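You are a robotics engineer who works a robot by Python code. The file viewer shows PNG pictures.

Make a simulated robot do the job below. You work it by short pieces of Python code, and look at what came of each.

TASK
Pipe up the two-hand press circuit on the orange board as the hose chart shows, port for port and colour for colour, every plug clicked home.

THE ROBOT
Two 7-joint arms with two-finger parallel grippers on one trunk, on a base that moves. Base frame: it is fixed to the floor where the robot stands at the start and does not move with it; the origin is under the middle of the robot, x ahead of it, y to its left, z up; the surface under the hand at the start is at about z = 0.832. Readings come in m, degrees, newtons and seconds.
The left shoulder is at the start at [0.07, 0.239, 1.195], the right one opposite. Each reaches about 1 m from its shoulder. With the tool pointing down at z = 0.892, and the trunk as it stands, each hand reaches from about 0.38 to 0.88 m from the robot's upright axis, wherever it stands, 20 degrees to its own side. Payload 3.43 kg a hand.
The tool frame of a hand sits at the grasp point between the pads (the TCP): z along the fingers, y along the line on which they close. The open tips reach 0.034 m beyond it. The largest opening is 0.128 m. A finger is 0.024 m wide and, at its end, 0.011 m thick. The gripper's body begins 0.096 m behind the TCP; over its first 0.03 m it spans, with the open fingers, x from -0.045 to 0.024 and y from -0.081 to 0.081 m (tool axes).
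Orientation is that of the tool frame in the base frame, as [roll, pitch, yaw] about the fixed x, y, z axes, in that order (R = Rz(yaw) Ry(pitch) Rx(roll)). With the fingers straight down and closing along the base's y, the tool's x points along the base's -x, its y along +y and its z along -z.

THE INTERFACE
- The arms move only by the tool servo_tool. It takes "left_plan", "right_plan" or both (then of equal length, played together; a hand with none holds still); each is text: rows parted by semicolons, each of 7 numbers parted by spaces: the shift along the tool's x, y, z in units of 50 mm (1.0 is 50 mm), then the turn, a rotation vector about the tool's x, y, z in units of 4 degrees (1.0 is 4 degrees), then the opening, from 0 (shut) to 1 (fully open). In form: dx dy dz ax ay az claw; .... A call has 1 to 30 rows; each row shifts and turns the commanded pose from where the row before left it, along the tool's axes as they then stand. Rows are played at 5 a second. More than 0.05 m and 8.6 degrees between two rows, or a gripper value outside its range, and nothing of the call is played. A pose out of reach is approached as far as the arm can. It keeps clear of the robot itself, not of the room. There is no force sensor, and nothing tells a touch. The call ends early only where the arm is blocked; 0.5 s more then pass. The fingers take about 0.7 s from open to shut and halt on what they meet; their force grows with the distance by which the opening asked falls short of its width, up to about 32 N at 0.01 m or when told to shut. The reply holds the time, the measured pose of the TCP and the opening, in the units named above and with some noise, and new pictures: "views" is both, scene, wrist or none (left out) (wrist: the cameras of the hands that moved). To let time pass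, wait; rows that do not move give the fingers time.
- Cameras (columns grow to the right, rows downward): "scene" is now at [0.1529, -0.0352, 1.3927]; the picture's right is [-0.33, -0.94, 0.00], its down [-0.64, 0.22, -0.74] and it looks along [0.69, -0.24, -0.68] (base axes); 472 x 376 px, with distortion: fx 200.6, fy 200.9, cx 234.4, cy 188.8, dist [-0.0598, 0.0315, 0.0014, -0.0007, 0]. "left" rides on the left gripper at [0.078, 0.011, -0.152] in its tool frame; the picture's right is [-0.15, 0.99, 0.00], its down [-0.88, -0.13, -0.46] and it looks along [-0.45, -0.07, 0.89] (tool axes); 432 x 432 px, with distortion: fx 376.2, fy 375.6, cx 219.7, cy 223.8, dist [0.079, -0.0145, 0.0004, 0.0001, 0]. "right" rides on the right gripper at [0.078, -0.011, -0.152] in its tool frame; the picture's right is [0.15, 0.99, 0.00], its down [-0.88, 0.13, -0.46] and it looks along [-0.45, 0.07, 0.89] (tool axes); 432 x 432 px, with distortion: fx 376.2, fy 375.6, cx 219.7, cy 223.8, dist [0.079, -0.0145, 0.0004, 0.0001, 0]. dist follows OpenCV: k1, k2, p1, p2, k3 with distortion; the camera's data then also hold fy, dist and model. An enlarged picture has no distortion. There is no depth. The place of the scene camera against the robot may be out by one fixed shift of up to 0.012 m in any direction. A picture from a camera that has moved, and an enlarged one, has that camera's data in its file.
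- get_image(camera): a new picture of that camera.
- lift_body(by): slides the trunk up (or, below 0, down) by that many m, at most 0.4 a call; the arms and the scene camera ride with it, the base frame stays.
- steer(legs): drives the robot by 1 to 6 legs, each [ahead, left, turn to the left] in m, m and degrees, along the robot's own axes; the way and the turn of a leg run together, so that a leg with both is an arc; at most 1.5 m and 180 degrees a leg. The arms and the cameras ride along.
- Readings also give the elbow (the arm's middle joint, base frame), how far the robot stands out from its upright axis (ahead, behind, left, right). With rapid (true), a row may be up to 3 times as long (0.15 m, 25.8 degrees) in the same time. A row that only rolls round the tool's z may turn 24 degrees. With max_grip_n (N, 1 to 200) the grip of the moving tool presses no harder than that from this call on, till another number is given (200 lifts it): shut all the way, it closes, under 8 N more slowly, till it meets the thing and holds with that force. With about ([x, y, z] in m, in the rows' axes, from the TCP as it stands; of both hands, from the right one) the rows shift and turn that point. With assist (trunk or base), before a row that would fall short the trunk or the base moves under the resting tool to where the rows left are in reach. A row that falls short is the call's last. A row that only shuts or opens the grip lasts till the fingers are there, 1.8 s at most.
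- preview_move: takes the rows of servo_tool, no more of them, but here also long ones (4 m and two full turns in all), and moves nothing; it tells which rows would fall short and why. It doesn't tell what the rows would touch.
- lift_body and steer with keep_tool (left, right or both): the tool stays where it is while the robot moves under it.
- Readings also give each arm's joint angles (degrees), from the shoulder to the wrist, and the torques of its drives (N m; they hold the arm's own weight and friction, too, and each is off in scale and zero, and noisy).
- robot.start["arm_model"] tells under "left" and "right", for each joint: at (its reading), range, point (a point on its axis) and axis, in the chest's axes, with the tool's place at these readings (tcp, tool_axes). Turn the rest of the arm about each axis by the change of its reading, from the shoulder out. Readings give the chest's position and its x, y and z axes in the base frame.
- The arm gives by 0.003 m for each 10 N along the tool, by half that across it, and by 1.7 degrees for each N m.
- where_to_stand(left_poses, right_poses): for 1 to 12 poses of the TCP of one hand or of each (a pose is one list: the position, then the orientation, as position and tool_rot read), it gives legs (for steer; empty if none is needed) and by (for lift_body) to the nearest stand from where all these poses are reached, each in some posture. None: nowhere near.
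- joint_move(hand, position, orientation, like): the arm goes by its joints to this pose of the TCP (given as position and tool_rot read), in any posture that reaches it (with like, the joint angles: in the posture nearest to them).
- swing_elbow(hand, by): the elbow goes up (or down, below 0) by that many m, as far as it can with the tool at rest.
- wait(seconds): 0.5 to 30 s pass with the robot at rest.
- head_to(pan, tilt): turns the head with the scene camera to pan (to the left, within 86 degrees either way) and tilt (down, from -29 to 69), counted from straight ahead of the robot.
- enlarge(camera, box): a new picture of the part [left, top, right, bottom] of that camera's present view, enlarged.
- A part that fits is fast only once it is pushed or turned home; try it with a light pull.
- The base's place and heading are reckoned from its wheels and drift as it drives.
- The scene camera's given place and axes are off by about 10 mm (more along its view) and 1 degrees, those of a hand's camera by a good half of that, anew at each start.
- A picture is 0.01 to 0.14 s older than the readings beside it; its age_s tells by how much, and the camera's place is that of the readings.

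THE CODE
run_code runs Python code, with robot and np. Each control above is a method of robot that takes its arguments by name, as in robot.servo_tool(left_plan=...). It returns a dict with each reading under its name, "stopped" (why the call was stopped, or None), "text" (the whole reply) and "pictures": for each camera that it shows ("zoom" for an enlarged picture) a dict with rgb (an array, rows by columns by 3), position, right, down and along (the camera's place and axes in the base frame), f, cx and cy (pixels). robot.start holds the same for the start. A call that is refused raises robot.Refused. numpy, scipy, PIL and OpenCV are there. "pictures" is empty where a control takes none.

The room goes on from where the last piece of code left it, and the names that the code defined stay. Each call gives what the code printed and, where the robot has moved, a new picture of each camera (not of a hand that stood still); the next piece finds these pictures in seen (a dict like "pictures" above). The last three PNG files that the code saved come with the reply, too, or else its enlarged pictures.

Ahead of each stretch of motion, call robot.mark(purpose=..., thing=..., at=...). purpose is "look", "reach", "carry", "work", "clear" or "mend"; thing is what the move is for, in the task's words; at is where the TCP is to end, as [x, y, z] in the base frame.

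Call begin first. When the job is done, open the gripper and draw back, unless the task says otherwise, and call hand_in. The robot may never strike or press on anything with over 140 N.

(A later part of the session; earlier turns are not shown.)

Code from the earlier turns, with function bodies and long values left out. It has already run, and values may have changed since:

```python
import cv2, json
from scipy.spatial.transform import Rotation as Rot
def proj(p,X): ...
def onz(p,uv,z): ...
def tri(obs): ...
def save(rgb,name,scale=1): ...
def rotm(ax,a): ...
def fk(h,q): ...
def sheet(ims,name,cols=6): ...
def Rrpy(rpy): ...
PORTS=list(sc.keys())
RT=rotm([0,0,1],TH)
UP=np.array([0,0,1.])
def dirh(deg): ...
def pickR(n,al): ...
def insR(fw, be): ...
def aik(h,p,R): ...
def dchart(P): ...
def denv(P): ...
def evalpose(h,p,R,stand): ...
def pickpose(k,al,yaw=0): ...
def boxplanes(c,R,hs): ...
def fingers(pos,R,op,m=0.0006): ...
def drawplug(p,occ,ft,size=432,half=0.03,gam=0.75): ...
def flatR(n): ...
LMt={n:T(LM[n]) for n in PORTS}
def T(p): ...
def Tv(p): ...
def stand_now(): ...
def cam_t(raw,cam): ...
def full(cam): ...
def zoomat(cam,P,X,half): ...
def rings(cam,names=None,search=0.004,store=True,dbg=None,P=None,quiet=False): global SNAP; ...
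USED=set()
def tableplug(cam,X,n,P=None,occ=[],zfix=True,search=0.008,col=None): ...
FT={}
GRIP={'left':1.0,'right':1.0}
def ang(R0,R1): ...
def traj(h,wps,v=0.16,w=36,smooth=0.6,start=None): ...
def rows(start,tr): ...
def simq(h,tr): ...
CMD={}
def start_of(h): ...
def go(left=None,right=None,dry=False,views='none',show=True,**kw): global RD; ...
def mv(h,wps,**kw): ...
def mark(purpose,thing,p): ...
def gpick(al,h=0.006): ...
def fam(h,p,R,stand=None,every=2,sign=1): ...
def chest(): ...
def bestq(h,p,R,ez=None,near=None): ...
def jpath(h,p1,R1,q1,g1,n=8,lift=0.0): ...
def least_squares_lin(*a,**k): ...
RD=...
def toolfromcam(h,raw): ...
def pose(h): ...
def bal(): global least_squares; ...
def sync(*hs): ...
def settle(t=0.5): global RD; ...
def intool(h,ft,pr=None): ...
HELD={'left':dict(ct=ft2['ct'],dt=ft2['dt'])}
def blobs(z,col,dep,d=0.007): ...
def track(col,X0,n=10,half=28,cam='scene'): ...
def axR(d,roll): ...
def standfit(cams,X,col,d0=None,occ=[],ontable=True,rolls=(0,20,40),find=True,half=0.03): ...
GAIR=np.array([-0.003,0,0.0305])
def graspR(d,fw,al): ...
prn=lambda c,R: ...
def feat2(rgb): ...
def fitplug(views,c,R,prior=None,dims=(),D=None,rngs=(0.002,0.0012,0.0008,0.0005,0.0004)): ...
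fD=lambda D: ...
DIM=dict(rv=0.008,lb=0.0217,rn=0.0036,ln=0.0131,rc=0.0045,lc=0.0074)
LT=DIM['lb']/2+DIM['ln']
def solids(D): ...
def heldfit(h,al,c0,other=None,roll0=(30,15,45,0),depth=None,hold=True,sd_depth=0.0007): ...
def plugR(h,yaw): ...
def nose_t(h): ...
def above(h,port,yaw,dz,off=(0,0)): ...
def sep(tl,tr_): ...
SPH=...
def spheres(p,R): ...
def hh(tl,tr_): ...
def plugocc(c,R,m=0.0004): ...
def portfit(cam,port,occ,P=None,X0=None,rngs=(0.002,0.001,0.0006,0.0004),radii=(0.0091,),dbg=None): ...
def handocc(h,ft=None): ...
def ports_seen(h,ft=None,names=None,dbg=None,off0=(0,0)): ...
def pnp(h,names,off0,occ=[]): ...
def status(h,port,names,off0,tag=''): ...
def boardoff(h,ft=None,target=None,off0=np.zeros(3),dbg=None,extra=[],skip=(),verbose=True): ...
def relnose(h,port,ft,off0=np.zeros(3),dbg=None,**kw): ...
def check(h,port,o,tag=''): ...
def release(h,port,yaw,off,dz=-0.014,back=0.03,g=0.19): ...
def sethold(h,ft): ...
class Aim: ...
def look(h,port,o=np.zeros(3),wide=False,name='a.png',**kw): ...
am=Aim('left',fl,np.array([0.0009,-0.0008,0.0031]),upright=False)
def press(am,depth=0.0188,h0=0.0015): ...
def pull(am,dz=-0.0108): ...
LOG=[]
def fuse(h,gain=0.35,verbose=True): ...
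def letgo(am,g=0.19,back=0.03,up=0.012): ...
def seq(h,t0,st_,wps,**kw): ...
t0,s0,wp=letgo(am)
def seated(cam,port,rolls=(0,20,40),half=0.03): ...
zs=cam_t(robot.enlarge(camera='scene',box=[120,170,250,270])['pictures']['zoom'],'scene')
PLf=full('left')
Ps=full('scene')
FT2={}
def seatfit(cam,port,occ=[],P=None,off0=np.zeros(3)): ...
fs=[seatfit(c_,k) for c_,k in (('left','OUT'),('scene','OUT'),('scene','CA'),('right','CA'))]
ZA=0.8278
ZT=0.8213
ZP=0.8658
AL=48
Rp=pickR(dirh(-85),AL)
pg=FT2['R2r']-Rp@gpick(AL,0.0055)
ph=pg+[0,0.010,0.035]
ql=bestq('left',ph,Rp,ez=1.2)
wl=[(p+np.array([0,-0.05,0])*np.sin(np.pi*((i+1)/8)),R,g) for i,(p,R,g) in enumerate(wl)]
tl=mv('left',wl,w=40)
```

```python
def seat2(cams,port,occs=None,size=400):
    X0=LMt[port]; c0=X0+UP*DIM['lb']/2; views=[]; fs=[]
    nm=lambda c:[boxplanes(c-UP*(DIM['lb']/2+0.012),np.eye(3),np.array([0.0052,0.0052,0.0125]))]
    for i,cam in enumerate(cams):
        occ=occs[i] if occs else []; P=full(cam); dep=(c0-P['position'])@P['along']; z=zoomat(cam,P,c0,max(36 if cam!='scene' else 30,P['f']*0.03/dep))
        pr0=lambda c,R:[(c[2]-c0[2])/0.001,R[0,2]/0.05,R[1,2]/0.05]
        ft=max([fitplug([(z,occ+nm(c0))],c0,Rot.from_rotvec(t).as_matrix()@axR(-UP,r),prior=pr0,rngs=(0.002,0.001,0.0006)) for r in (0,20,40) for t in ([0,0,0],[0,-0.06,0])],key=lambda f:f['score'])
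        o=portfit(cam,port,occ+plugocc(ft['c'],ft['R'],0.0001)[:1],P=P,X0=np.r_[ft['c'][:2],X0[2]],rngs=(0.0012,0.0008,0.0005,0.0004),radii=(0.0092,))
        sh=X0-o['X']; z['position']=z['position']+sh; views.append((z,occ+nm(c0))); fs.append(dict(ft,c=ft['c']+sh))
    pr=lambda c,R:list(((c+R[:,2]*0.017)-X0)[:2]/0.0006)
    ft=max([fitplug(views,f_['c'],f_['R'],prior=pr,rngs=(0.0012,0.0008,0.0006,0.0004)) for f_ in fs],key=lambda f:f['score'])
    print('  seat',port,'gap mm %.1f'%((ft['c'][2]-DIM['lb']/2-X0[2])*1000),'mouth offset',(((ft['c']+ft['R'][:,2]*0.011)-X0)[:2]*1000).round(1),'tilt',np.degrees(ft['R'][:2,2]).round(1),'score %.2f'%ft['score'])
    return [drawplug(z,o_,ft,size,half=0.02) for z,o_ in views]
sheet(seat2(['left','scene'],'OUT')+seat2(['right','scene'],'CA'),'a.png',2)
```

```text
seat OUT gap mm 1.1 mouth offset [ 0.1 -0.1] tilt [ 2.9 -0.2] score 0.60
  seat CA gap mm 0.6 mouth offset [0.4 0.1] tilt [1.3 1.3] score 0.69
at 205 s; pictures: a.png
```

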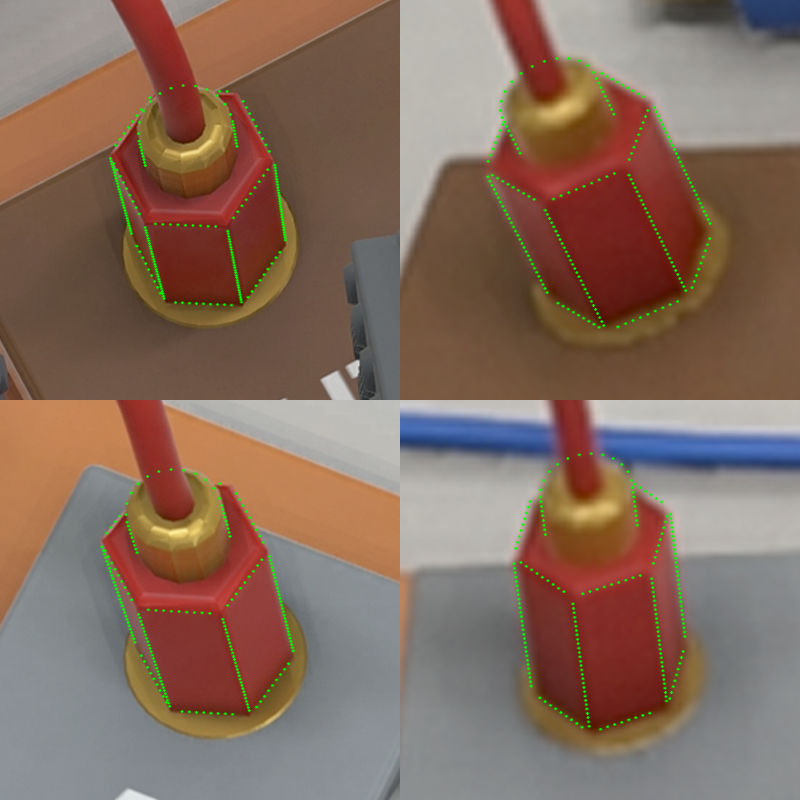

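```python
def pickopts(X,al,yaw,stand=None,h='left'):
    stand=stand or stand_now(); R=pickR(dirh(-90+yaw),al); p=X-R@gpick(al,0.0055)
    C=rotm([0,0,1],np.radians(stand[2])); c=np.array([stand[0],stand[1],stand[3]]); s=aik(h,(p-c)@C,C.T@R)
    s=s[(s[:,1]<100)&(s[:,5]>0)&(s[:,2]<-70)&(s[:,2]>-140)]
    if not len(s): return None
    E=s[:,7:10]@C.T+c; Wr=s[:,10:13]@C.T+c; t=np.linspace(0,1,20)[None,:,None]
    cl=(dchart(E[:,None]*(1-t)+Wr[:,None]*t)-0.06).min(1); S=spheres(p,R); ch=(dchart(S)-SPH[:,3]).min()
    box=p+np.array([[x,y,z] for x in (-0.045,0.024) for y in (-0.068,0.068) for z in (-0.096,-0.14)])@R.T
    i=np.argmin(abs(s[:,2]+105)); return cl[i],cl.max(),ch,1.04-box[:,0].max(),s[i,3],s[i,6]
for k in ('R2r','Y2r'):
    print(k,'(forearm clear at q3=-105, best, hand-chart, housing-wall, q4, q7)')
    for al in (20,28,35,42):
        print(al,'  '.join('%d:'%yaw+('-' if o is None else '%.0f/%.0f/%.0f/%.0f/%.0f/%.0f'%(o[0]*1e3,o[1]*1e3,o[2]*1e3,o[3]*1e3,o[4],o[5])) for yaw in (0,15,30,45) for o in [pickopts(FT2[k],al,yaw)]))
for stand in ((0.15,-0.16,-15,1.3),(0.15,-0.1,-15,1.35),(0.2,-0.05,-15,1.4)):
  for k in ('R2r','Y2r'):
    print(k,stand)
    for al in (28,35,42):
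        print(al,'  '.join('%d:'%yaw+('-' if o is None else '%.0f/%.0f/%.0f/%.0f/%.0f/%.0f'%(o[0]*1e3,o[1]*1e3,o[2]*1e3,o[3]*1e3,o[4],o[5])) for yaw in (0,15,30,45) for o in [pickopts(FT2[k],al,yaw,stand)]))
```

```text
R2r (forearm clear at q3=-105, best, hand-chart, housing-wall, q4, q7)
20 0:55/77/143/36/42/107  15:47/74/130/39/53/129  30:48/77/122/47/61/153  45:86/86/131/59/67/170
28 0:31/51/120/36/40/98  15:21/46/100/44/55/122  30:26/51/93/56/66/149  45:65/65/102/72/73/171
35 0:12/28/106/36/36/90  15:-1/16/79/48/55/113  30:8/23/70/64/68/143  45:-
42 0:-1/9/99/36/30/82  15:-19/-7/66/52/54/102  30:-7/4/52/71/69/132  45:-
Y2r (forearm clear at q3=-105, best, hand-chart, housing-wall, q4, q7)
20 0:-  15:-  30:42/50/125/-25/21/121  45:32/51/116/-14/38/149
28 0:-  15:-  30:4/16/98/-16/32/119  45:2/20/86/-0/48/149
35 0:-  15:-  30:-26/-10/79/-8/36/114  45:-21/-3/62/11/53/145
42 0:-  15:-  30:-46/-34/69/-1/38/106  45:-36/-26/47/21/57/137
R2r (0.15, -0.16, -15, 1.3)
28 0:34/59/120/36/55/97  15:27/52/100/44/66/119  30:32/55/93/56/75/147  45:-
35 0:15/37/106/36/51/87  15:6/27/79/48/65/108  30:15/31/70/64/76/137  45:-
42 0:-1/16/99/36/45/78  15:-14/4/66/52/63/95  30:-0/11/52/71/76/122  45:27/36/64/93/86/172
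Y2r (0.15, -0.16, -15, 1.3)
28 0:-  15:27/38/122/-28/27/92  30:11/32/98/-16/47/117  45:10/34/86/-0/59/147
35 0:-  15:8/16/111/-24/21/84  30:-14/7/79/-8/48/108  45:-12/9/62/11/62/139
42 0:-  15:-  30:-37/-18/69/-1/47/96  45:-30/-19/47/21/63/125
R2r (0.15, -0.1, -15, 1.35)
28 0:36/64/120/36/50/98  15:27/53/100/44/62/121  30:30/55/93/56/71/151  45:50/66/102/72/78/-171
35 0:16/37/106/36/46/87  15:5/28/79/48/61/109  30:10/30/70/64/72/142  45:29/47/81/83/81/-170
42 0:-2/15/99/36/40/76  15:-18/3/66/52/59/94  30:-7/7/52/71/72/123  45:21/31/64/93/82/-163
Y2r (0.15, -0.1, -15, 1.35)
28 0:-  15:28/36/122/-28/20/92  30:13/33/98/-16/44/119  45:12/35/86/-0/56/151
35 0:-  15:-  30:-15/9/79/-8/45/110  45:-13/10/62/11/59/143
42 0:-  15:-  30:-38/-16/69/-1/45/97  45:-35/-16/47/21/60/126
R2r (0.2, -0.05, -15, 1.4)
28 0:34/66/120/36/60/106  15:25/57/100/44/70/133  30:24/56/93/56/77/170  45:33/65/102/72/83/-153
35 0:9/44/106/36/57/95  15:-3/32/79/48/69/121  30:2/30/70/64/78/164  45:17/37/81/83/85/-142
42 0:-10/22/99/36/53/81  15:-27/7/66/52/67/101  30:-19/4/52/71/78/145  45:5/23/64/93/86/-122
Y2r (0.2, -0.05, -15, 1.4)
28 0:38/50/152/-36/22/80  15:26/52/122/-28/44/105  30:16/46/98/-16/57/134  45:10/44/86/-0/65/171
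35 0:-  15:9/32/111/-24/42/93  30:-3/20/79/-8/57/120  45:-14/13/62/11/68/169
42 0:-  15:-8/11/107/-20/38/80  30:-22/-1/69/-1/57/100  45:-38/-13/47/21/69/160
at 205 s; pictures: none, as the robot has not moved
```

```python
def inspose(k,be,yaw,dz=0):
    R=insR(dirh(yaw),be); return LMt[k]+[0,0,0.011+dz]-R@[0,0,0.033],R
def sc(h,pose_,stand=None):
    o=evalpose(h,*pose_,stand or stand_now()); return '-' if o is None else '%.0f %s'%(o[0],o[1].round().astype(int).tolist())
for k in ('V2','CB'):
    for yaw in (-20,-35,-50): print(k,yaw,sc('left',inspose(k,62,yaw)))
for k in ('V2','CB'):
    for yaw in (0,15,30,45): print('R',k,yaw,sc('right',inspose(k,42,yaw)))
AL=28; Rp=pickR(dirh(-90),AL); pg=FT2['R2r']-Rp@gpick(AL,0.0055); ph=pg+[0,0.004,0.035]; print(gpick(AL,0.0055))
ql=bestq('left',ph,Rp,ez=1.2); print(ql); wl=jpath('left',ph,Rp,ql,0.22,lift=0.08)
wl=[(p+np.array([0,-0.06,0])*np.sin(np.pi*((i+1)/8)),R,g) for i,(p,R,g) in enumerate(wl)]
tl=mv('left',wl,w=38); hh(tl,None); go(left=tl,dry=True); save(np.zeros((8,8,3),np.uint8),'a.png')
```

```text
V2 -20 14 [-6, -1, -37, 130, -30, -69, -158]
V2 -35 11 [45, 33, -92, 133, -16, -81, -102]
V2 -50 12 [37, 41, -78, 132, -6, -57, -120]
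CB -20 23 [52, 30, -90, 121, -10, -85, -94]
CB -35 23 [48, 38, -83, 121, -6, -64, -106]
CB -50 24 [45, 43, -76, 118, 6, -42, -124]
R V2 0 16 [94, 6, -129, 128, 29, -81, -51]
R V2 15 14 [93, 14, -130, 130, 20, -70, -66]
R V2 30 15 [93, 22, -129, 129, 16, -55, -82]
R V2 45 19 [93, 28, -127, 125, 20, -38, -102]
R CB 0 34 [83, 12, -112, 110, 31, -75, -78]
R CB 15 33 [85, 17, -114, 111, 29, -61, -89]
R CB 30 34 [84, 23, -112, 110, 33, -47, -109]
R CB 45 35 [66, 29, -86, 105, -129, 49, 25]
[-0.0011  0.      0.0347]
[  82.4189   33.7436 -105.4851   44.1611  -51.0593   63.4887  101.2342]
  hand-hand min 0.172 at 7; chart/wall [0.028 0.38 ] [19  0]
  sim left ok True clear 0.028 end q [76, 34, -88, 44, -66, 69, 105] elbow [0.62 0.27 1.17]
  preview 20 rows: every row is in reach
at 205 s; pictures: scene, a.png
```

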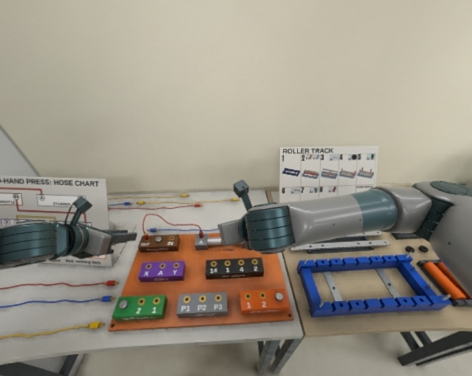

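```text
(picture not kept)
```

```python
def fam2(h,p,R,stand=None,every=3,sign=1):
    stand=stand or stand_now(); C=rotm([0,0,1],np.radians(stand[2])); c=np.array([stand[0],stand[1],stand[3]]); sg=1 if h=='left' else -1
    s=aik(h,(p-c)@C,C.T@R); s=s[(s[:,5]*sign>0)&(sg*s[:,8]>0.2)&(s[:,9]+c[2]>0.98)&(s[:,1]<110)]
    print('    ',' | '.join('%s z%.2f'%(r[[0,1,2,3,4,5,6]].round().astype(int).tolist(),r[9]+c[2]) for r in s[::every]))
for k in ('CB','V2'):
    for yaw in (-35,-50,-65,-80): print(k,yaw); fam2('left',*inspose(k,62,yaw))
print('right')
for k,yaw in (('V2',10),('V2',25),('CB',15)): print(k,yaw); fam2('right',*inspose(k,42,yaw))
```

```text
CB -35
     
CB -50
     [80, 39, -122, 118, 164, 45, 104] z1.18 | [90, 32, -138, 118, 157, 50, 122] z1.24
CB -65
     [34, 42, -55, 112, -133, 34, 5] z0.99 | [48, 46, -75, 112, -146, 25, 26] z1.05 | [79, 44, -118, 112, 159, 21, 100] z1.18 | [90, 37, -136, 112, 139, 28, 128] z1.24
CB -80
     [35, 40, -50, 102, -97, 40, -36] z0.99 | [47, 45, -69, 102, -91, 27, -34] z1.05 | [62, 47, -91, 102, -80, 14, -37] z1.11 | [77, 45, -112, 102, -11, 3, -98] z1.17
V2 -35
     [45, 33, -92, 133, 164, 81, 78] z0.99
V2 -50
     [67, 38, -116, 132, 163, 63, 93] z1.11 | [80, 31, -132, 132, 160, 68, 108] z1.17 | [88, 22, -145, 132, 158, 73, 123] z1.22
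V2 -65
     [34, 45, -69, 127, -163, 38, 35] z1.00 | [81, 39, -130, 127, 153, 42, 104] z1.19 | [91, 30, -145, 127, 145, 50, 121] z1.24
V2 -80
     [33, 46, -61, 120, -122, 32, -9] z1.00 | [49, 49, -82, 120, -134, 21, 11] z1.06 | [77, 46, -119, 120, 157, 15, 91] z1.17 | [89, 39, -137, 120, 130, 24, 125] z1.23
right
V2 10
     [106, -2, -145, 130, -160, 66, 142] z1.35 | [98, 7, -135, 130, -158, 71, 127] z1.30 | [89, 15, -125, 130, -158, 77, 113] z1.23 | [78, 20, -112, 130, -158, 82, 99] z1.16 | [66, 24, -98, 130, -161, 87, 85] z1.09 | [53, 24, -84, 130, -164, 92, 72] z1.02
V2 25
     [92, 20, -128, 130, -163, 61, 102] z1.25 | [81, 27, -114, 130, -159, 65, 87] z1.18 | [68, 30, -99, 130, -157, 71, 72] z1.11 | [54, 30, -83, 130, -157, 76, 58] z1.04
CB 15
     [107, -1, -145, 111, -159, 45, 132] z1.36 | [100, 7, -135, 111, -154, 50, 115] z1.31 | [92, 14, -123, 111, -151, 56, 100] z1.25 | [81, 19, -110, 111, -151, 63, 86] z1.19 | [70, 21, -96, 111, -152, 70, 73] z1.12 | [58, 21, -81, 111, -155, 76, 61] z1.05 | [47, 18, -67, 111, -159, 81, 48] z0.99
at 205 s; pictures: none, as the robot has not moved
```

```python
WS={'left':1,'right':1}
def bestq(h,p,R,ez=None,near=None,sign=None,stand=None):
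    stand=stand or stand_now(); C=rotm([0,0,1],np.radians(stand[2])); c=np.array([stand[0],stand[1],stand[3]])
    s=aik(h,(p-c)@C,C.T@R); sg=1 if h=='left' else -1; s=s[(s[:,1]<110)&(s[:,5]*(sign or WS[h])>0)&(sg*s[:,8]>0.2)&(s[:,2]<0)]
    cost=abs(s[:,9]+c[2]-ez) if ez else abs(s[:,:7]-near).sum(1); return s[np.argmin(cost),:7]
def jsim(h,q1,n=16,show=True):
    C,c=chest(); q0=np.array(RD[h+'_joint angles']); tr=[]; cl=[]
    for t in np.linspace(0,1,n+1):
        x,R,P,_=fk(h,q0+(q1-q0)*t); P=P@C.T+c; tt=np.linspace(0,1,10)[:,None]; tr.append((C@x+c,C@R,0))
        cl.append(min((denv(P[3]*(1-tt)+P[5]*tt)-0.06).min(),(denv(P[3]*(1-tt)+P[1]*tt)-0.075).min()))
        if show and round(t*n)%2==0: print('  ',tr[-1][0].round(3),tr[-1][1][:,2].round(2),'wrist',P[5].round(2),'clear %.3f'%cl[-1],'low %.3f'%(spheres(*tr[-1][:2])[:,2]-SPH[:,3]).min())
    hh(*((tr,None) if h=='left' else (None,tr))); return tr
ph2=pg+[-0.03,-0.02,0.09]
for p_ in (ph,ph2):
    ql=bestq('left',p_,Rp,ez=1.2,sign=-1); print(ql); tr=jsim('left',ql)
for k,al,yaw in (('R3r',48,8),('Y3r',48,0),('Y1r',48,10),('B1r',48,0)): print(k); fam2('left',*pickpose(k,al,yaw),sign=-1)
```

```text
[  82.4189   33.7436 -105.4851   44.1611  128.9407  -63.4887  -78.7658]
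   [0.651 0.222 0.974] [ 0.64 -0.22 -0.73] wrist [0.5  0.27 1.15] clear 0.131 low 0.938
   [0.657 0.166 0.938] [ 0.37 -0.47 -0.8 ] wrist [0.57 0.28 1.13] clear 0.149 low 0.900
   [0.713 0.111 0.96 ] [ 0.31 -0.69 -0.65] wrist [0.64 0.27 1.11] clear 0.091 low 0.925
   [0.822 0.092 0.996] [ 0.5  -0.74 -0.45] wrist [0.7  0.27 1.1 ] clear 0.031 low 0.966
   [0.94  0.125 1.008] [ 0.74 -0.55 -0.37] wrist [0.76 0.26 1.1 ] clear -0.013 low 0.976
   [1.016 0.182 0.977] [ 0.83 -0.24 -0.49] wrist [0.82 0.24 1.09] clear -0.021 low 0.946
   [1.025 0.21  0.92 ] [ 0.67 -0.04 -0.74] wrist [0.87 0.22 1.09] clear -0.007 low 0.884
   [0.985 0.167 0.878] [ 0.33 -0.12 -0.93] wrist [0.91 0.2  1.1 ] clear 0.014 low 0.837
   [0.938 0.06  0.896] [ 0.   -0.47 -0.88] wrist [0.94 0.17 1.1 ] clear 0.039 low 0.857
  hand-hand min 0.192 at 4; chart/wall [-0.025  0.38 ] [9 0]
[ 79.442   39.8329 -86.0508  60.9071 108.9532 -68.967  -62.0581]
   [0.651 0.222 0.974] [ 0.64 -0.22 -0.73] wrist [0.5  0.27 1.15] clear 0.131 low 0.938
   [0.66  0.156 0.96 ] [ 0.41 -0.49 -0.77] wrist [0.56 0.27 1.14] clear 0.147 low 0.923
   [0.71  0.092 1.002] [ 0.36 -0.73 -0.58] wrist [0.63 0.26 1.14] clear 0.116 low 0.969
   [0.807 0.066 1.064] [ 0.51 -0.79 -0.33] wrist [0.69 0.25 1.14] clear 0.069 low 1.029
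   [0.919 0.089 1.099] [ 0.75 -0.63 -0.2 ] wrist [0.74 0.24 1.15] clear 0.037 low 1.044
   [1.002 0.138 1.08 ] [ 0.89 -0.34 -0.3 ] wrist [0.79 0.22 1.15] clear 0.034 low 1.037
   [1.024 0.164 1.016] [ 0.79 -0.13 -0.6 ] wrist [0.84 0.2  1.16] clear 0.040 low 0.983
   [0.982 0.128 0.954] [ 0.45 -0.19 -0.87] wrist [0.88 0.17 1.16] clear 0.048 low 0.915
   [0.908 0.036 0.951] [ 0.   -0.47 -0.88] wrist [0.91 0.15 1.16] clear 0.057 low 0.912
  hand-hand min 0.167 at 4; chart/wall [-0.016  0.38 ] [12  0]
R3r
     [100, 33, 141, 101, -103, -79, 170] z1.30 | [92, 25, 134, 101, -95, -92, 168] z1.25 | [84, 19, 126, 101, -87, -105, 167] z1.20 | [-21, 49, 27, 101, 99, -85, -77] z1.00 | [-28, 58, 22, 101, 108, -73, -80] z1.05 | [-36, 68, 17, 101, 118, -61, -86] z1.12 | [-45, 78, 15, 101, 131, -51, -94] z1.18 | [103, 35, 144, 101, -106, -75, 171] z1.31 | [-23, 95, -25, 101, 162, -39, -120] z1.27
Y3r
     [98, 36, 139, 112, -108, -76, 151] z1.28 | [90, 28, 133, 112, -101, -89, 147] z1.23 | [80, 21, 127, 112, -95, -103, 145] z1.17 | [-34, 40, 38, 112, 99, -95, -83] z0.98 | [-43, 49, 35, 112, 105, -81, -86] z1.05 | [-53, 58, 33, 112, 113, -68, -90] z1.11 | [144, 72, 142, 112, -164, -36, -163] z1.34 | [114, 50, 146, 112, -123, -56, 161] z1.34 | [104, 41, 142, 112, -113, -68, 154] z1.31 | [101, 107, -140, 112, 131, -49, -104] z1.22 | [61, 100, -112, 112, 148, -40, -119] z1.27 | [-36, 108, -38, 112, -164, -36, -163] z1.34
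Y1r
     [81, -1, 146, 29, -85, -66, -112] z1.17 | [79, -3, 131, 29, -71, -70, -111] z1.16 | [77, -5, 116, 29, -57, -74, -109] z1.15 | [73, -6, 102, 29, -44, -77, -106] z1.13 | [70, -7, 87, 29, -30, -79, -103] z1.11 | [67, -6, 72, 29, -16, -81, -99] z1.10 | [64, -4, 57, 29, -3, -82, -95] z1.09 | [61, -2, 42, 29, 11, -81, -91] z1.07 | [59, 0, 27, 29, 25, -80, -87] z1.07 | [58, 4, 13, 29, 39, -78, -83] z1.06 | [58, 7, -2, 29, 52, -75, -80] z1.06 | [59, 10, -17, 29, 66, -71, -78] z1.06 | [60, 13, -32, 29, 80, -67, -76] z1.07 | [62, 16, -47, 29, 94, -63, -76] z1.08 | [65, 18, -62, 29, 109, -59, -77] z1.10 | [68, 19, -78, 29, 125, -55, -80] z1.11 | [72, 19, -94, 29, 141, -52, -83] z1.13 | [75, 18, -109, 29, 159, -50, -88] z1.14
B1r
     [41, 29, -39, 79, 83, -69, -55] z0.98 | [48, 35, -55, 79, 93, -58, -55] z1.03 | [57, 38, -73, 79, 105, -48, -57] z1.08 | [68, 39, -92, 79, 120, -38, -63] z1.13 | [79, 38, -111, 79, 141, -30, -75] z1.18 | [94, 27, -145, 79, -157, -27, -120] z1.26
at 205 s; pictures: none, as the robot has not moved
```

```python
ql=bestq('left',ph,Rp,ez=1.2); wl=jpath('left',ph,Rp,ql,0.22,lift=0.08)
wl=[(p+np.array([0,-0.07,0])*np.sin(np.pi*((i+1)/8)),R,g) for i,(p,R,g) in enumerate(wl)]
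tl=mv('left',wl,w=38); hh(tl,None); simq('left',tl)
mark('reach','second red hose plug',pg)
go(left=tl); settle(); fuse('left',0.5)
def fused(h,z):
    """picture with its pose replaced by the filtered one"""
    p,R=pose(h); pc,Rc_=CMD[h]; D=Rc_@R.T; q=dict(z); q['position']=pc+D@(z['position']-p)
    for k in ('right','down','along'): q[k]=D@z[k]
    return q
def hoverfit(h,X,n,col,zsd=0.0007):
    P=full(h); dep=(X-P['position'])@P['along']; z=fused(h,zoomat(h,P,X,max(36,P['f']*0.034/dep))); occ=fingers(*CMD[h],RD[h+'_opening'])
    cen,ar=blobs(z,col,dep); X1=onz(z,cen[np.argmin(np.linalg.norm(cen-proj(z,X),axis=1))],ZA) if len(cen) else X
    pr=lambda c,R:[(c[2]-ZA)/zsd,R[2,2]/0.01]
    ft=max([fitplug([(z,occ)],x,flatR(n)@rotm([0,0,1],np.radians(30)),prior=pr) for x in (X,X1)],key=lambda f:f['score']); ft['im']=drawplug(z,occ,ft,400)
    print('  plug',ft['c'],'n az %.1f'%np.degrees(np.arctan2(ft['R'][1,2],ft['R'][0,2])),'score %.2f'%ft['score'],'in tool',intool(h,ft,CMD[h])[2]); return ft
ft=hoverfit('left',FT2['R2r'],dirh(-90),'R'); save(ft['im'],'a.png')
```

```text
hand-hand min 0.163 at 7; chart/wall [0.028 0.38 ] [19  0]
  sim left ok True clear 0.028 end q [76, 34, -87, 44, -67, 69, 105] elbow [0.62 0.27 1.17]
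  left at [0.939  0.0621 0.8929] err mm [ 2.7  2.5 -0.1] deg [-0.08 -0.02  0.01] op 0.0277 q [75, 36, -86, 48, -69, 68, 107] elb [0.62 0.28 1.18]
  fuse left cam [2.8 2.7 0. ] read [ 1.7  3.  -0.7] deg [-0.05 -0.05 -0.  ]
  plug [0.9347 0.0377 0.827 ] n az -89.9 score 0.67 in tool c [10.4 -2.7 69. ] alpha 28.1 side 0.1 roll 28.9 score 0.67
at 211 s; pictures: scene, left, a.png
```

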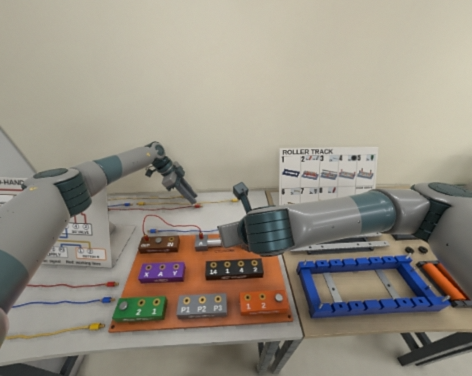

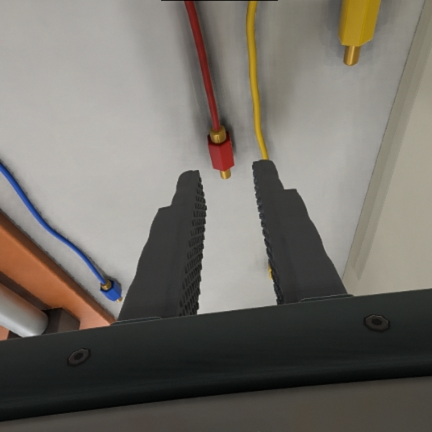

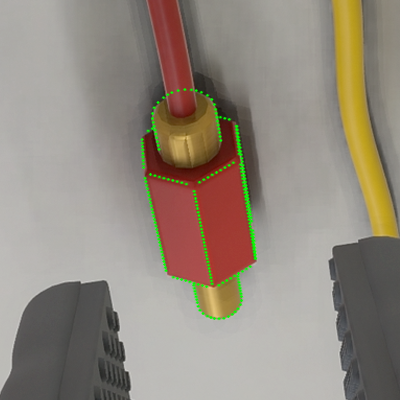

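```python
c=ft['c'].copy(); c[2]=(c[2]+ZA)/2; pg=c-Rp@gpick(AL,0.0055)+[-0.0003,0,0]
go(left=mv('left',[(pg+[0,0.001,0.012],Rp,0.16,0.5),(pg,Rp,0.16,0.5)],v=0.06,smooth=0.4)); settle(); fuse('left',0.4)
ft=hoverfit('left',c,dirh(-90),'R',zsd=0.001); save(ft['im'],'a.png'); print(gpick(AL,0.0055))
```

```text
left at [0.9361 0.0534 0.8578] err mm [ 1.7 -1.7  0.2] deg [-0.19  0.07  0.02] op 0.0213 q [72, 34, -85, 44, -68, 67, 104] elb [0.62 0.26 1.15]
  fuse left cam [ 1.3 -1.8 -1. ] read [ 1.1 -0.4 -2.1] deg [-0.03  0.22 -0.11]
  plug [0.9347 0.0401 0.8274] n az -89.8 score 0.69 in tool c [ 1.  -0.  32.8] alpha 28.0 side 0.2 roll 27.8 score 0.69
[-0.0011  0.      0.0347]
at 213 s; pictures: scene, left, a.png
```

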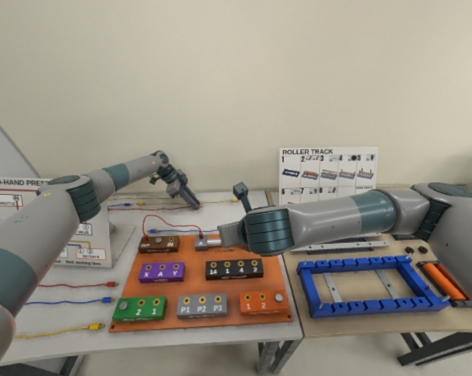

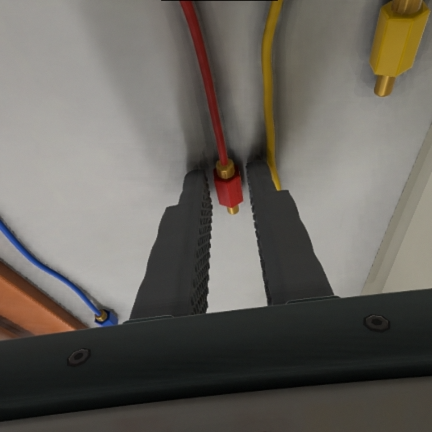

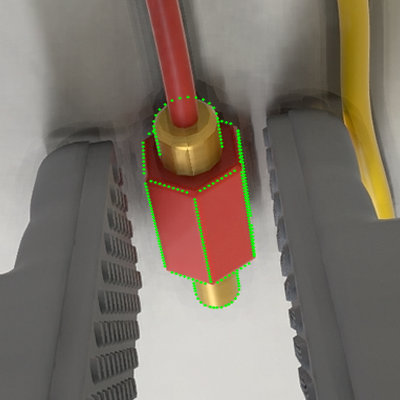

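```python
p0,R0=CMD['left']; p1=p0+[0,0.0027,0.0004]
go(left=mv('left',[(p1,R0,0.16,0.2)],smooth=0.2)+[(p1,R0,0.0)]*3,show=False); settle()
fl=heldfit('left',28,np.array([-0.0012,0,0.0345]),depth='keep',roll0=(30,),sd_depth=0.0015); sethold('left',fl); save(fl['ims'][0],'a.png')
def holdpose(c,naz):
    R=rotm([0,0,1],np.radians(naz+90))@pickR(dirh(-90),HELD['left']['al']); return np.array(c)-R@HELD['left']['ct'],R
if RD['left_opening']>0.012:
    pA,RA=holdpose([0.915,-0.01,1.12],-86); pB,RB=holdpose([0.89,-0.085,1.195],-76); pC,RC=holdpose([0.887,-0.125,1.208],-72); pD,_=holdpose([0.887,-0.128,1.2165],-72)
    tl=mv('left',[(p1+[0,0,0.03],R0,0,0.4),(pA,RA,0),(pB,RB,0,1.0),(pC,RC,0,0.9),(pD,RC,0,1.0)],v=0.15,smooth=0.6)
    hh(tl,None); simq('left',tl); print(len(tl))
    mark('carry','second red hose',pD)
    go(left=tl); settle(1.0)
    ims=[];P=full('scene')
    for i in range(3):
        z=zoomat('scene',P,np.array([0.88,-0.04,0.85]),32); ims.append(z['rgb']); settle()
    sheet(ims,'b.png',3)
```

```text
left c [-1.5 -0.  34.7] alpha 27.7 side 0.3 roll 28.0 score 0.70 nose [-22.7   0.1  45.9] op 0.0145
  hand-hand min 0.214 at 22; chart/wall [0.029 0.38 ] [0 0]
  sim left ok True clear 0.025 end q [105, 29, -88, 68, -72, 78, 161] elbow [0.63 0.23 1.37]
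29
  left at [ 0.8807 -0.1109  1.2468] err mm [-0.9  0.5  0.2] deg [ 0.14 -0.06 -0.18] op 0.0145 q [106, 30, -89, 71, -72, 77, 163] elb [0.63 0.24 1.37]
at 224 s; pictures: scene, left, a.png, b.png
```

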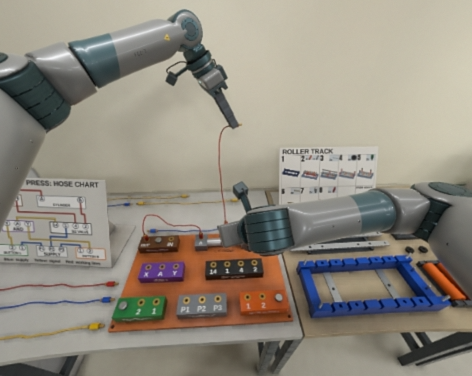

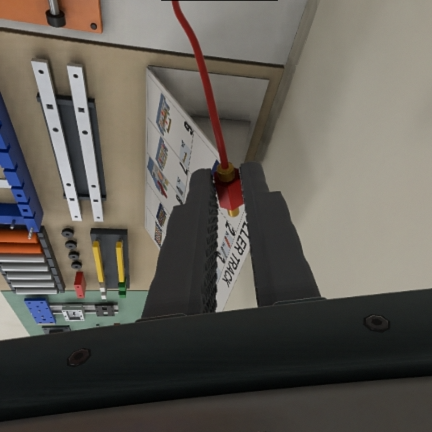

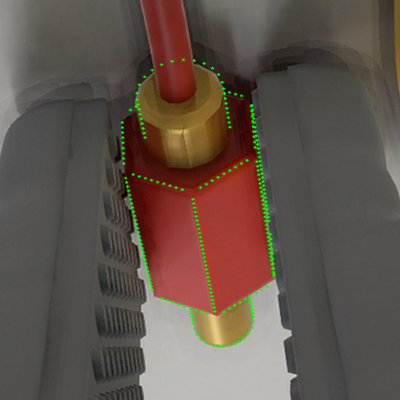

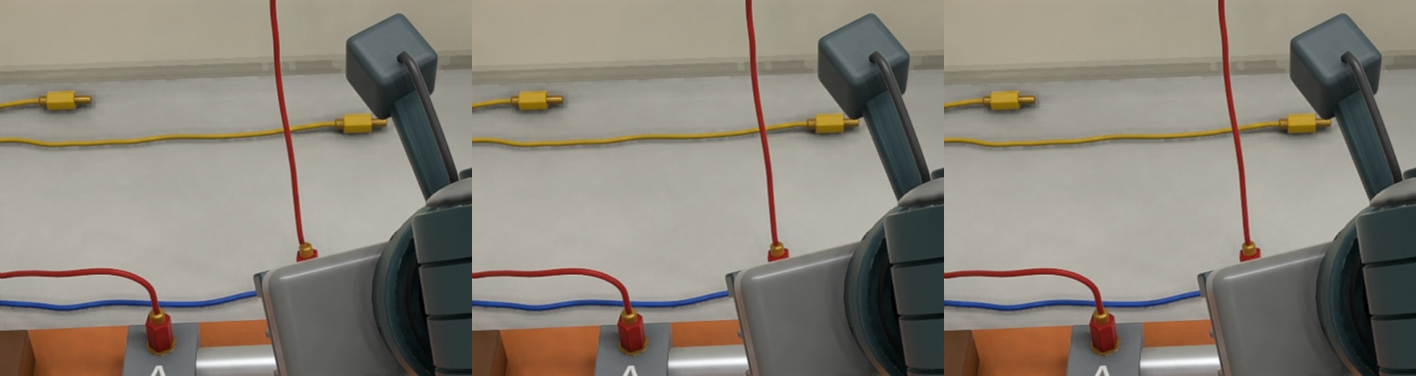

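```python
Pr=full('right'); save(Pr['rgb'],'a.png',1.5)
cen,ar=blobs(Pr,'R',0.35); print(cen,ar,onz(Pr,cen,0.845))
```

```text
[[242.2932 117.2304]
 [126.0739 129.8466]] [191 176] [[ 0.8017 -0.089   0.845 ]
 [ 0.7412  0.012   0.845 ]]
at 224 s; pictures: a.png
```

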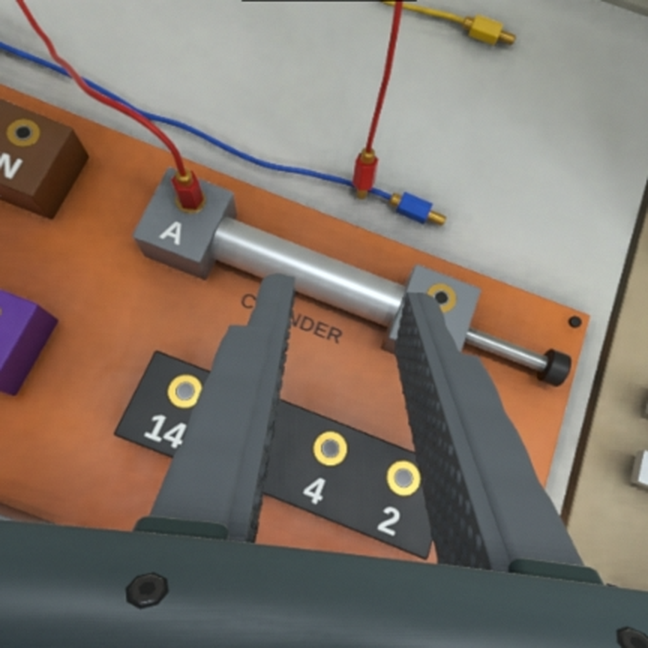

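```python
X=np.array([0.8017,-0.089,0.845])
ft=standfit(['right'],X,'R',d0=np.array([-0.17,0,-0.985]),ontable=False); ft_=standfit(['right'],X,'R',d0=np.array([-0.17,0,-0.985]),ontable=True)
zs=zoomat('scene',full('scene'),np.array([0.88,-0.04,0.85]),32); print('collar top by both',onz(zs,(306,248),0.863), ft_['c']-ft_['R'][:,2]*0.018)
sheet(ft['ims']+ft_['ims'],'a.png',2)
```

```text
c [ 0.8058 -0.0888  0.8438] d [-0.2275 -0.1074 -0.9674] tilt 14.7 vertex azimuth 57.0 scores [np.float64(0.52), np.float64(0.51), np.float64(0.76)] sd [0.7  0.09 1.08] [0.2 0.3 0.7]
c [ 0.8053 -0.0889  0.8444] d [-0.2251 -0.1067 -0.968 ] tilt 14.5 vertex azimuth 57.3 scores [np.float64(0.52), np.float64(0.52), np.float64(0.76)] sd [0.39 0.05 0.6 ] [0.2 0.3 0.6]
collar top by both [ 0.8042 -0.0894  0.863 ] [ 0.8094 -0.087   0.8619]
at 224 s; pictures: a.png
```

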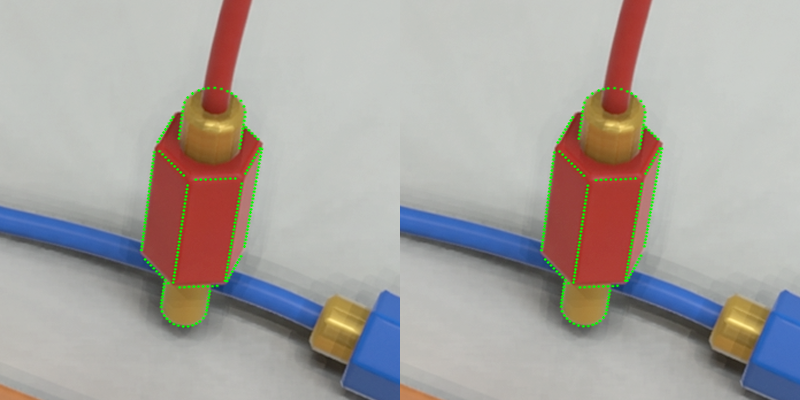

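```python
def graspV(ft,yaw0,al):
    d=ft['R'][:,2]; best=None
    for k in range(6):
        y=ft['R']@rotm([0,0,1],np.radians(60*k))[:,0]; f_=np.cross(y,d); f_=f_ if np.cross(d,f_)@y>0 else -f_
        R=graspR(d,f_,al); yaw=np.degrees(np.arctan2(f_[1],f_[0])); e=abs((yaw-yaw0+180)%360-180)
        if best is None or e<best[0]: best=(e,R,yaw)
    print('  grasp yaw %.1f'%best[2],'tool z',best[1][:,2].round(2)); return best[1]
fuse('right',0.4)
Rg=graspV(ft_,20,48); pg=ft_['c']-Rg@GAIR; ph=pg-Rg[:,2]*0.022
tr_=mv('right',[(ph-Rg[:,2]*0.05,Rg,0.25),(ph,Rg,0.22,0.6)]); hh(None,tr_); simq('right',tr_)
mark('reach','second red hose, other plug',pg)
go(right=tr_); settle(); fuse('right',0.4)
def standhover(h,ft0,col):
    P=full(h); X=ft0['c']; dep=(X-P['position'])@P['along']; z=fused(h,zoomat(h,P,X,max(36,P['f']*0.032/dep))); occ=fingers(*CMD[h],RD[h+'_opening'])
    cen,ar=blobs(z,col,dep); X1=onz(z,cen[np.argmin(np.linalg.norm(cen-proj(z,X),axis=1))],X[2]) if len(cen) else X
    pr=lambda c,R:[((c+R[:,2]*(LT-0.002))[2]-0.002-ZT)/0.001]
    fts=[fitplug([(z,occ)],x,ft0['R']@rotm([0,0,1],np.radians(r)),prior=pr,rngs=(0.003,0.002,0.0012,0.0008,0.0005,0.0004)) for x,r in ((X,0),(X1,0),(X1,20),(X1,-20))]
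    ft=max(fts,key=lambda f:f['score']); ft['im']=drawplug(z,occ,ft,400); print('  plug',ft['c'],'d',ft['R'][:,2],'in tool',intool(h,ft,CMD[h])[2]); return ft
ft=standhover('right',ft_,'R'); save(ft['im'],'a.png')
```

```text
fuse right cam [ 0.9 -0.2 -0.1] read [ 0.5 -0.5 -0.8] deg [ 0.02  0.06 -0.02]
  grasp yaw 26.5 tool z [ 0.41  0.21 -0.89]
  hand-hand min 0.110 at 6; chart/wall [0.102 0.226] [ 0 10]
  sim right ok True clear 0.170 end q [76, 6, -96, 82, -121, 60, 45] elbow [ 0.52 -0.43  1.16]
  right at [ 0.7855 -0.0979  0.8931] err mm [-0.5  0.8  0.7] deg [ 0.07  0.01 -0.1 ] op 0.0285 q [76, 7, -94, 85, -123, 62, 46] elb [ 0.52 -0.44  1.16]
  fuse right cam [-0.5  0.7  0.8] read [-1.2  0.2  1.8] deg [ 0.05  0.02 -0.11]
  plug [ 0.8036 -0.0895  0.8455] d [-0.2172 -0.1114 -0.9693] in tool c [-4.1  0.1 51.2] alpha 48.3 side 0.5 roll 0.5 score 0.71
at 228 s; pictures: scene, right, a.png
```

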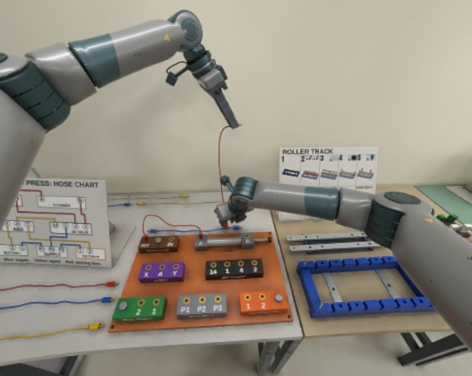

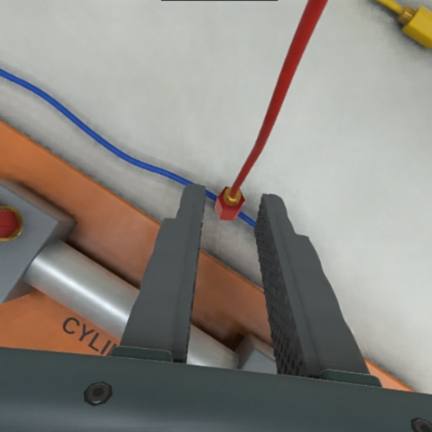

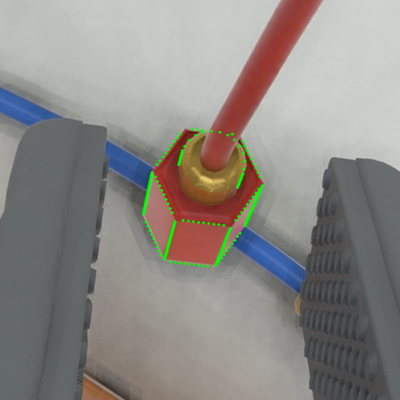

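```python
def airgrab(h,ft,Rg,g=0.2):
    pg=ft['c']-Rg@GAIR
    t=mv(h,[(pg-Rg[:,2]*0.006,Rg,g),(pg,Rg,g,0.3)],v=0.05,smooth=0.4)
    go(**{h:t+[(pg,Rg,0.0)]*3},show=False); settle()
    fs=[heldfit(h,al,GAIR,depth='table',roll0=(0,),sd_depth=0.0012) for al in (48,53)]; f_=max(fs,key=lambda f:f['score']); sethold(h,f_); return f_
fr=airgrab('right',ft,Rg); save(fr['ims'][0],'a.png')
fl=heldfit('left',28,HELD['left']['ct'],depth='keep',roll0=(30,),sd_depth=0.0015); sethold('left',fl)
pr_,Rr=above('right','V2',20,0.014); pl_,Rl=above('left','CB',-70,0.06,(0.075,0.0))
p0,R0=CMD['right']
tr_=mv('right',[(p0+[0,0,0.075],R0,0,0.8),(pr_+[0.02,0,0.03],Rr,0,1.6),(pr_,Rr,0,1.0)])
fam2('left',pl_,Rl); fam2('left',*above('left','CB',-70,-0.013))
ql=bestq('left',pl_,Rl,ez=1.05); print(ql); wl=jpath('left',pl_,Rl,ql,0,lift=0.03)
for w_ in wl: print(w_[0],w_[1][:,2].round(2),w_[1][:,0].round(2))
tl=mv('left',wl,w=40); sep(tl,tr_); hh(tl,tr_); go(left=tl,right=tr_,dry=True)
```

```text
right c [-2.3  0.1 30.1] alpha 48.3 side 0.6 roll 0.6 score 0.75 nose [-18.3   0.3  48. ] op 0.0126
right c [-2.3  0.1 30.1] alpha 48.2 side 0.5 roll 0.7 score 0.75 nose [-18.3   0.3  48. ] op 0.0126
left c [-2.6 -0.2 36.9] alpha 27.7 side 0.2 roll 29.7 score 0.74 nose [-23.8  -0.1  48. ] op 0.0145
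     [38, 35, -40, 102, -110, 48, -21] z0.99 | [48, 42, -57, 102, -106, 36, -15] z1.05 | [61, 46, -77, 102, -104, 24, -8] z1.11 | [76, 47, -99, 102, -106, 12, 3] z1.18 | [90, 43, -119, 102, 153, 3, 112] z1.24 | [100, 37, -137, 102, 105, 14, 168] z1.30
     [31, 41, -49, 109, -119, 36, -12] z0.98 | [44, 46, -68, 109, -125, 25, 2] z1.04 | [60, 48, -90, 109, -144, 15, 29] z1.10 | [84, 43, -125, 109, 139, 16, 120] z1.21 | [94, 35, -142, 109, 123, 27, 144] z1.26
[  47.993    42.1956  -56.6378  101.6779 -105.9699   36.2973  -14.7631]
[ 0.8704 -0.1143  1.2234] [ 0.14 -0.5  -0.86] [ 0.13  0.87 -0.48]
[ 0.8593 -0.1172  1.1984] [ 0.15 -0.56 -0.82] [ 0.51  0.75 -0.42]
[ 0.8481 -0.1202  1.1703] [ 0.16 -0.61 -0.77] [ 0.8   0.54 -0.26]
[ 0.837  -0.1231  1.1379] [ 0.18 -0.67 -0.72] [ 0.96  0.27 -0.02]
[ 0.8258 -0.1261  1.1009] [ 0.2  -0.72 -0.66] [0.96 0.02 0.27]
[ 0.8147 -0.129   1.0597] [ 0.23 -0.77 -0.6 ] [ 0.81 -0.19  0.55]
[ 0.8035 -0.1319  1.0153] [ 0.26 -0.8  -0.53] [ 0.52 -0.35  0.78]
[ 0.7924 -0.1349  0.9691] [ 0.3  -0.83 -0.46] [ 0.16 -0.44  0.89]
  sep [0.38 0.36 0.34 0.32 0.29 0.28 0.27 0.26 0.26 0.26 0.26 0.26 0.26 0.26 0.26 0.26 0.25 0.25 0.24 0.23 0.22 0.21 0.2  0.2  0.19 0.19]
  hand-hand min 0.058 at 5; chart/wall [0.102 0.219] [0 0]
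  sim left ok True clear 0.104 end q [65, 47, -83, 102, -104, 20, -6] elbow [0.57 0.36 1.13]
  sim right ok True clear 0.154 end q [70, 28, -98, 131, -155, 77, 78] elbow [ 0.44 -0.58  1.13]
  preview 26 rows: every row is in reach
at 230 s; pictures: scene, right, a.png
```

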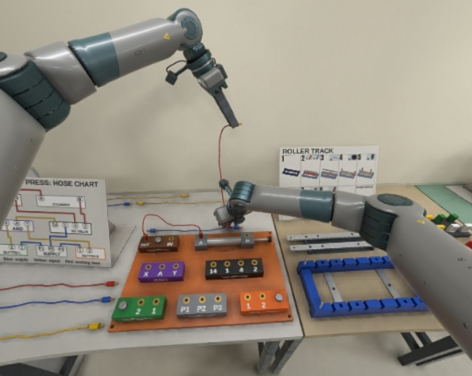

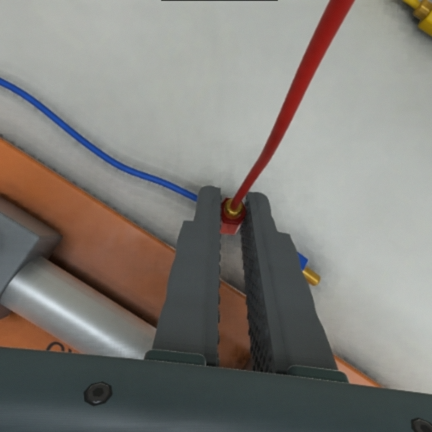

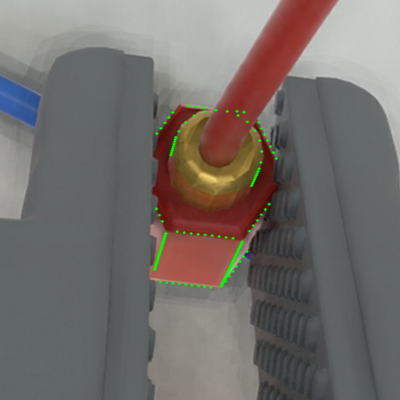

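```python
HELD['left']['ct']=np.array([-0.0015,0,0.0347])
mark('carry','red hose to valve 2 and cylinder B',pr_)
go(left=tl,right=tr_); settle(1.0); fuse('left',0.4); fuse('right',0.4)
def look(h,port,o=np.zeros(3),wide=False,name='a.png',sd=0.0003,**kw):
    H=HELD[h]; tries=[(H['al'],(H['roll'],))]
    fts=[heldfit(h,al,H['ct'],depth='keep',roll0=rl,sd_depth=sd) for al,rl in tries]
    if wide or fts[0]['score']<0.55:
        fts+=[heldfit(h,H['al']+da,H['ct'],depth='keep',roll0=tuple((H['roll']+np.array([0,15,30,45]))%60),sd_depth=sd) for da in (0,-7,8)]
    ft=max(fts,key=lambda f:f['score']); dbg=[]; rel,o=relnose(h,port,ft,o,dbg,**kw)
    if name: sheet(ft['ims']+[cv2.resize(d,(400,400)) for d in dbg[-2:]],name,3)
    return ft,rel,o
fr,rel,orr=look('right','V2')
save(robot.enlarge(camera='scene',box=[150,170,300,290])['pictures']['zoom']['rgb'],'b.png',1.5)
```

```text
left at [ 0.7927 -0.1357  0.967 ] err mm [ 0.3 -0.8 -2.2] deg [-0.04  0.12  0.12] op 0.0145 q [65, 47, -84, 103, -108, 20, -1] elb [0.57 0.36 1.14]
  right at [ 0.5987 -0.1852  0.9262] err mm [-2.5 -1.2 -1.6] deg [ 0.02 -0.09  0.08] op 0.0126 q [69, 28, -98, 133, -156, 78, 78] elb [ 0.44 -0.58  1.12]
  fuse left cam [ 0.2 -0.6 -2.2] read [ 0.1 -0.  -1.6] deg [-0.    0.13  0.14]
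  fuse right cam [-2.5 -1.2 -1.5] read [-1.8 -1.8 -1.4] deg [ 0.03 -0.09  0.08]
right c [-2.4 -0.  30.1] alpha 47.6 side -0.2 roll 0.4 score 0.68 nose [-18.6  -0.1  47.8] op 0.0126
   rings [('V1', 1.0, 0.41), ('V4', 0.96, 0.46), ('V2', 0.29, 0.92), ('CB', 1.0, 0.51)] res [ 1.   1.4 -1.5 -2.3  0.8  0.8 -0.2 -0.3] sd [0.2  0.11 0.33]
   board [-0.2  0.4 -1. ] NOSE rel port mm [-2.65 -1.3  13.54] axis tilt [-0.7  0.4]
at 237 s; pictures: scene, right, left, a.png, b.png
```

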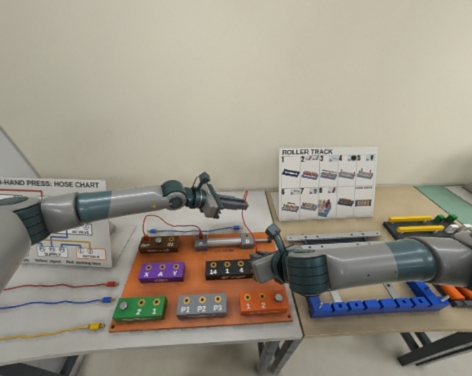

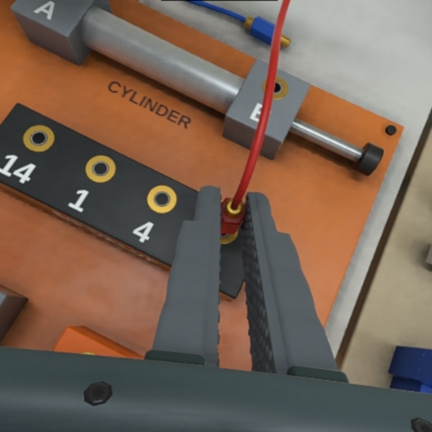

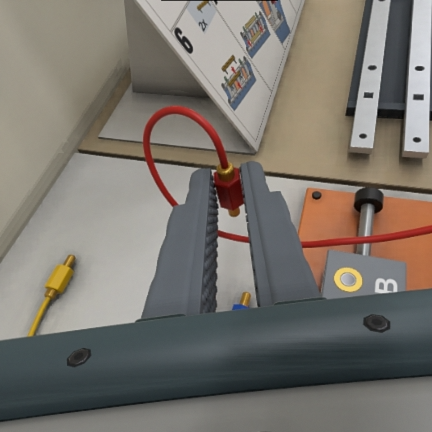

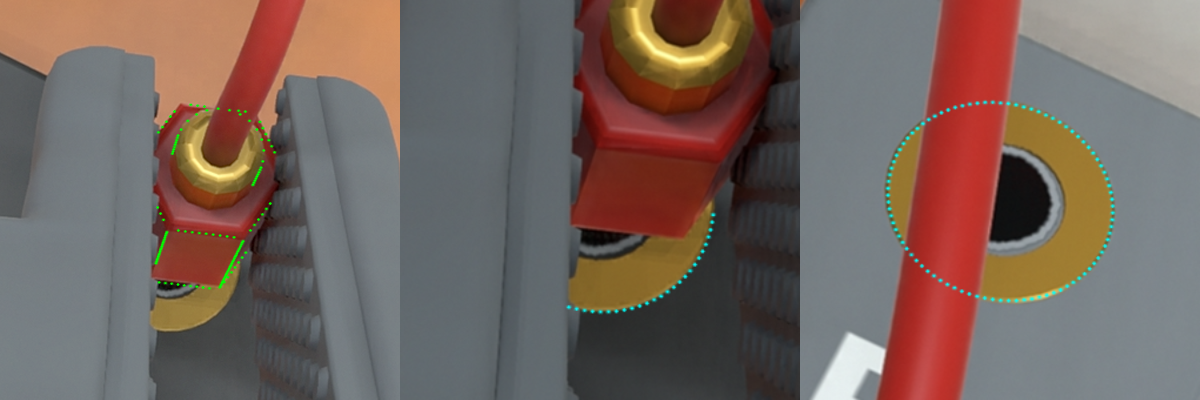

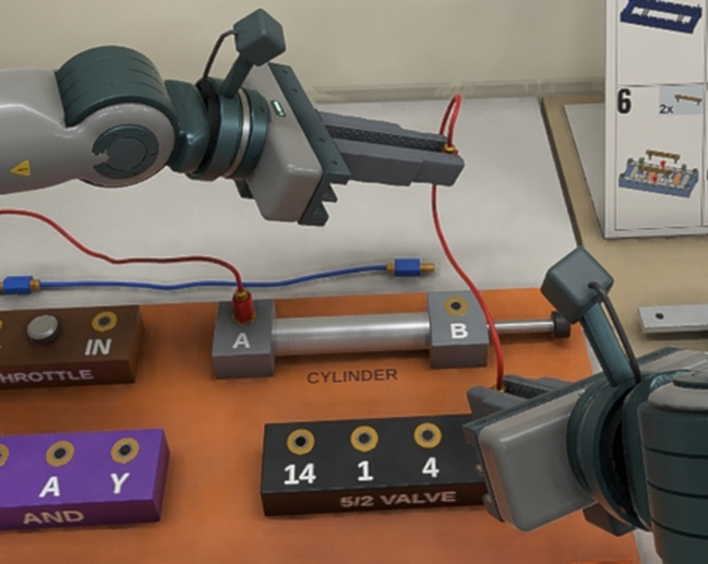

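```python
def lower(h,port,ft,rel,o,dz=0.0035,**kw):
    sethold(h,ft); am=Aim(h,ft,rel); mark('carry','plug to port '+port,am.at(dz)[0])
    go(**{h:mv(h,[am.at(max(dz+0.004,min(rel[2],0.012)))+(0,0.3),am.at(dz)+(0,0.3)],v=0.05,w=15,smooth=0.4)},show=False); settle()
    return look(h,port,o,**kw)
fr,rel,orr=lower('right','V2',fr,rel,orr)
```

```text
right c [-2.4 -0.1 30.1] alpha 47.5 side -0.4 roll 0.3 score 0.74 nose [-18.6  -0.3  47.7] op 0.0126
   rings [('V14', 1.0, 0.41), ('V4', 0.93, 0.46), ('V2', 0.26, 0.92), ('CB', 1.0, 0.5)] res [-0.  -0.4 -3.3 -1.7  0.8  0.8  0.8  1.4] sd [0.14 0.15 0.26]
   board [ 1.4  1.1 -0.2] NOSE rel port mm [0.38 1.43 3.54] axis tilt [-0.4  0.1]
at 239 s; pictures: scene, right, a.png
```

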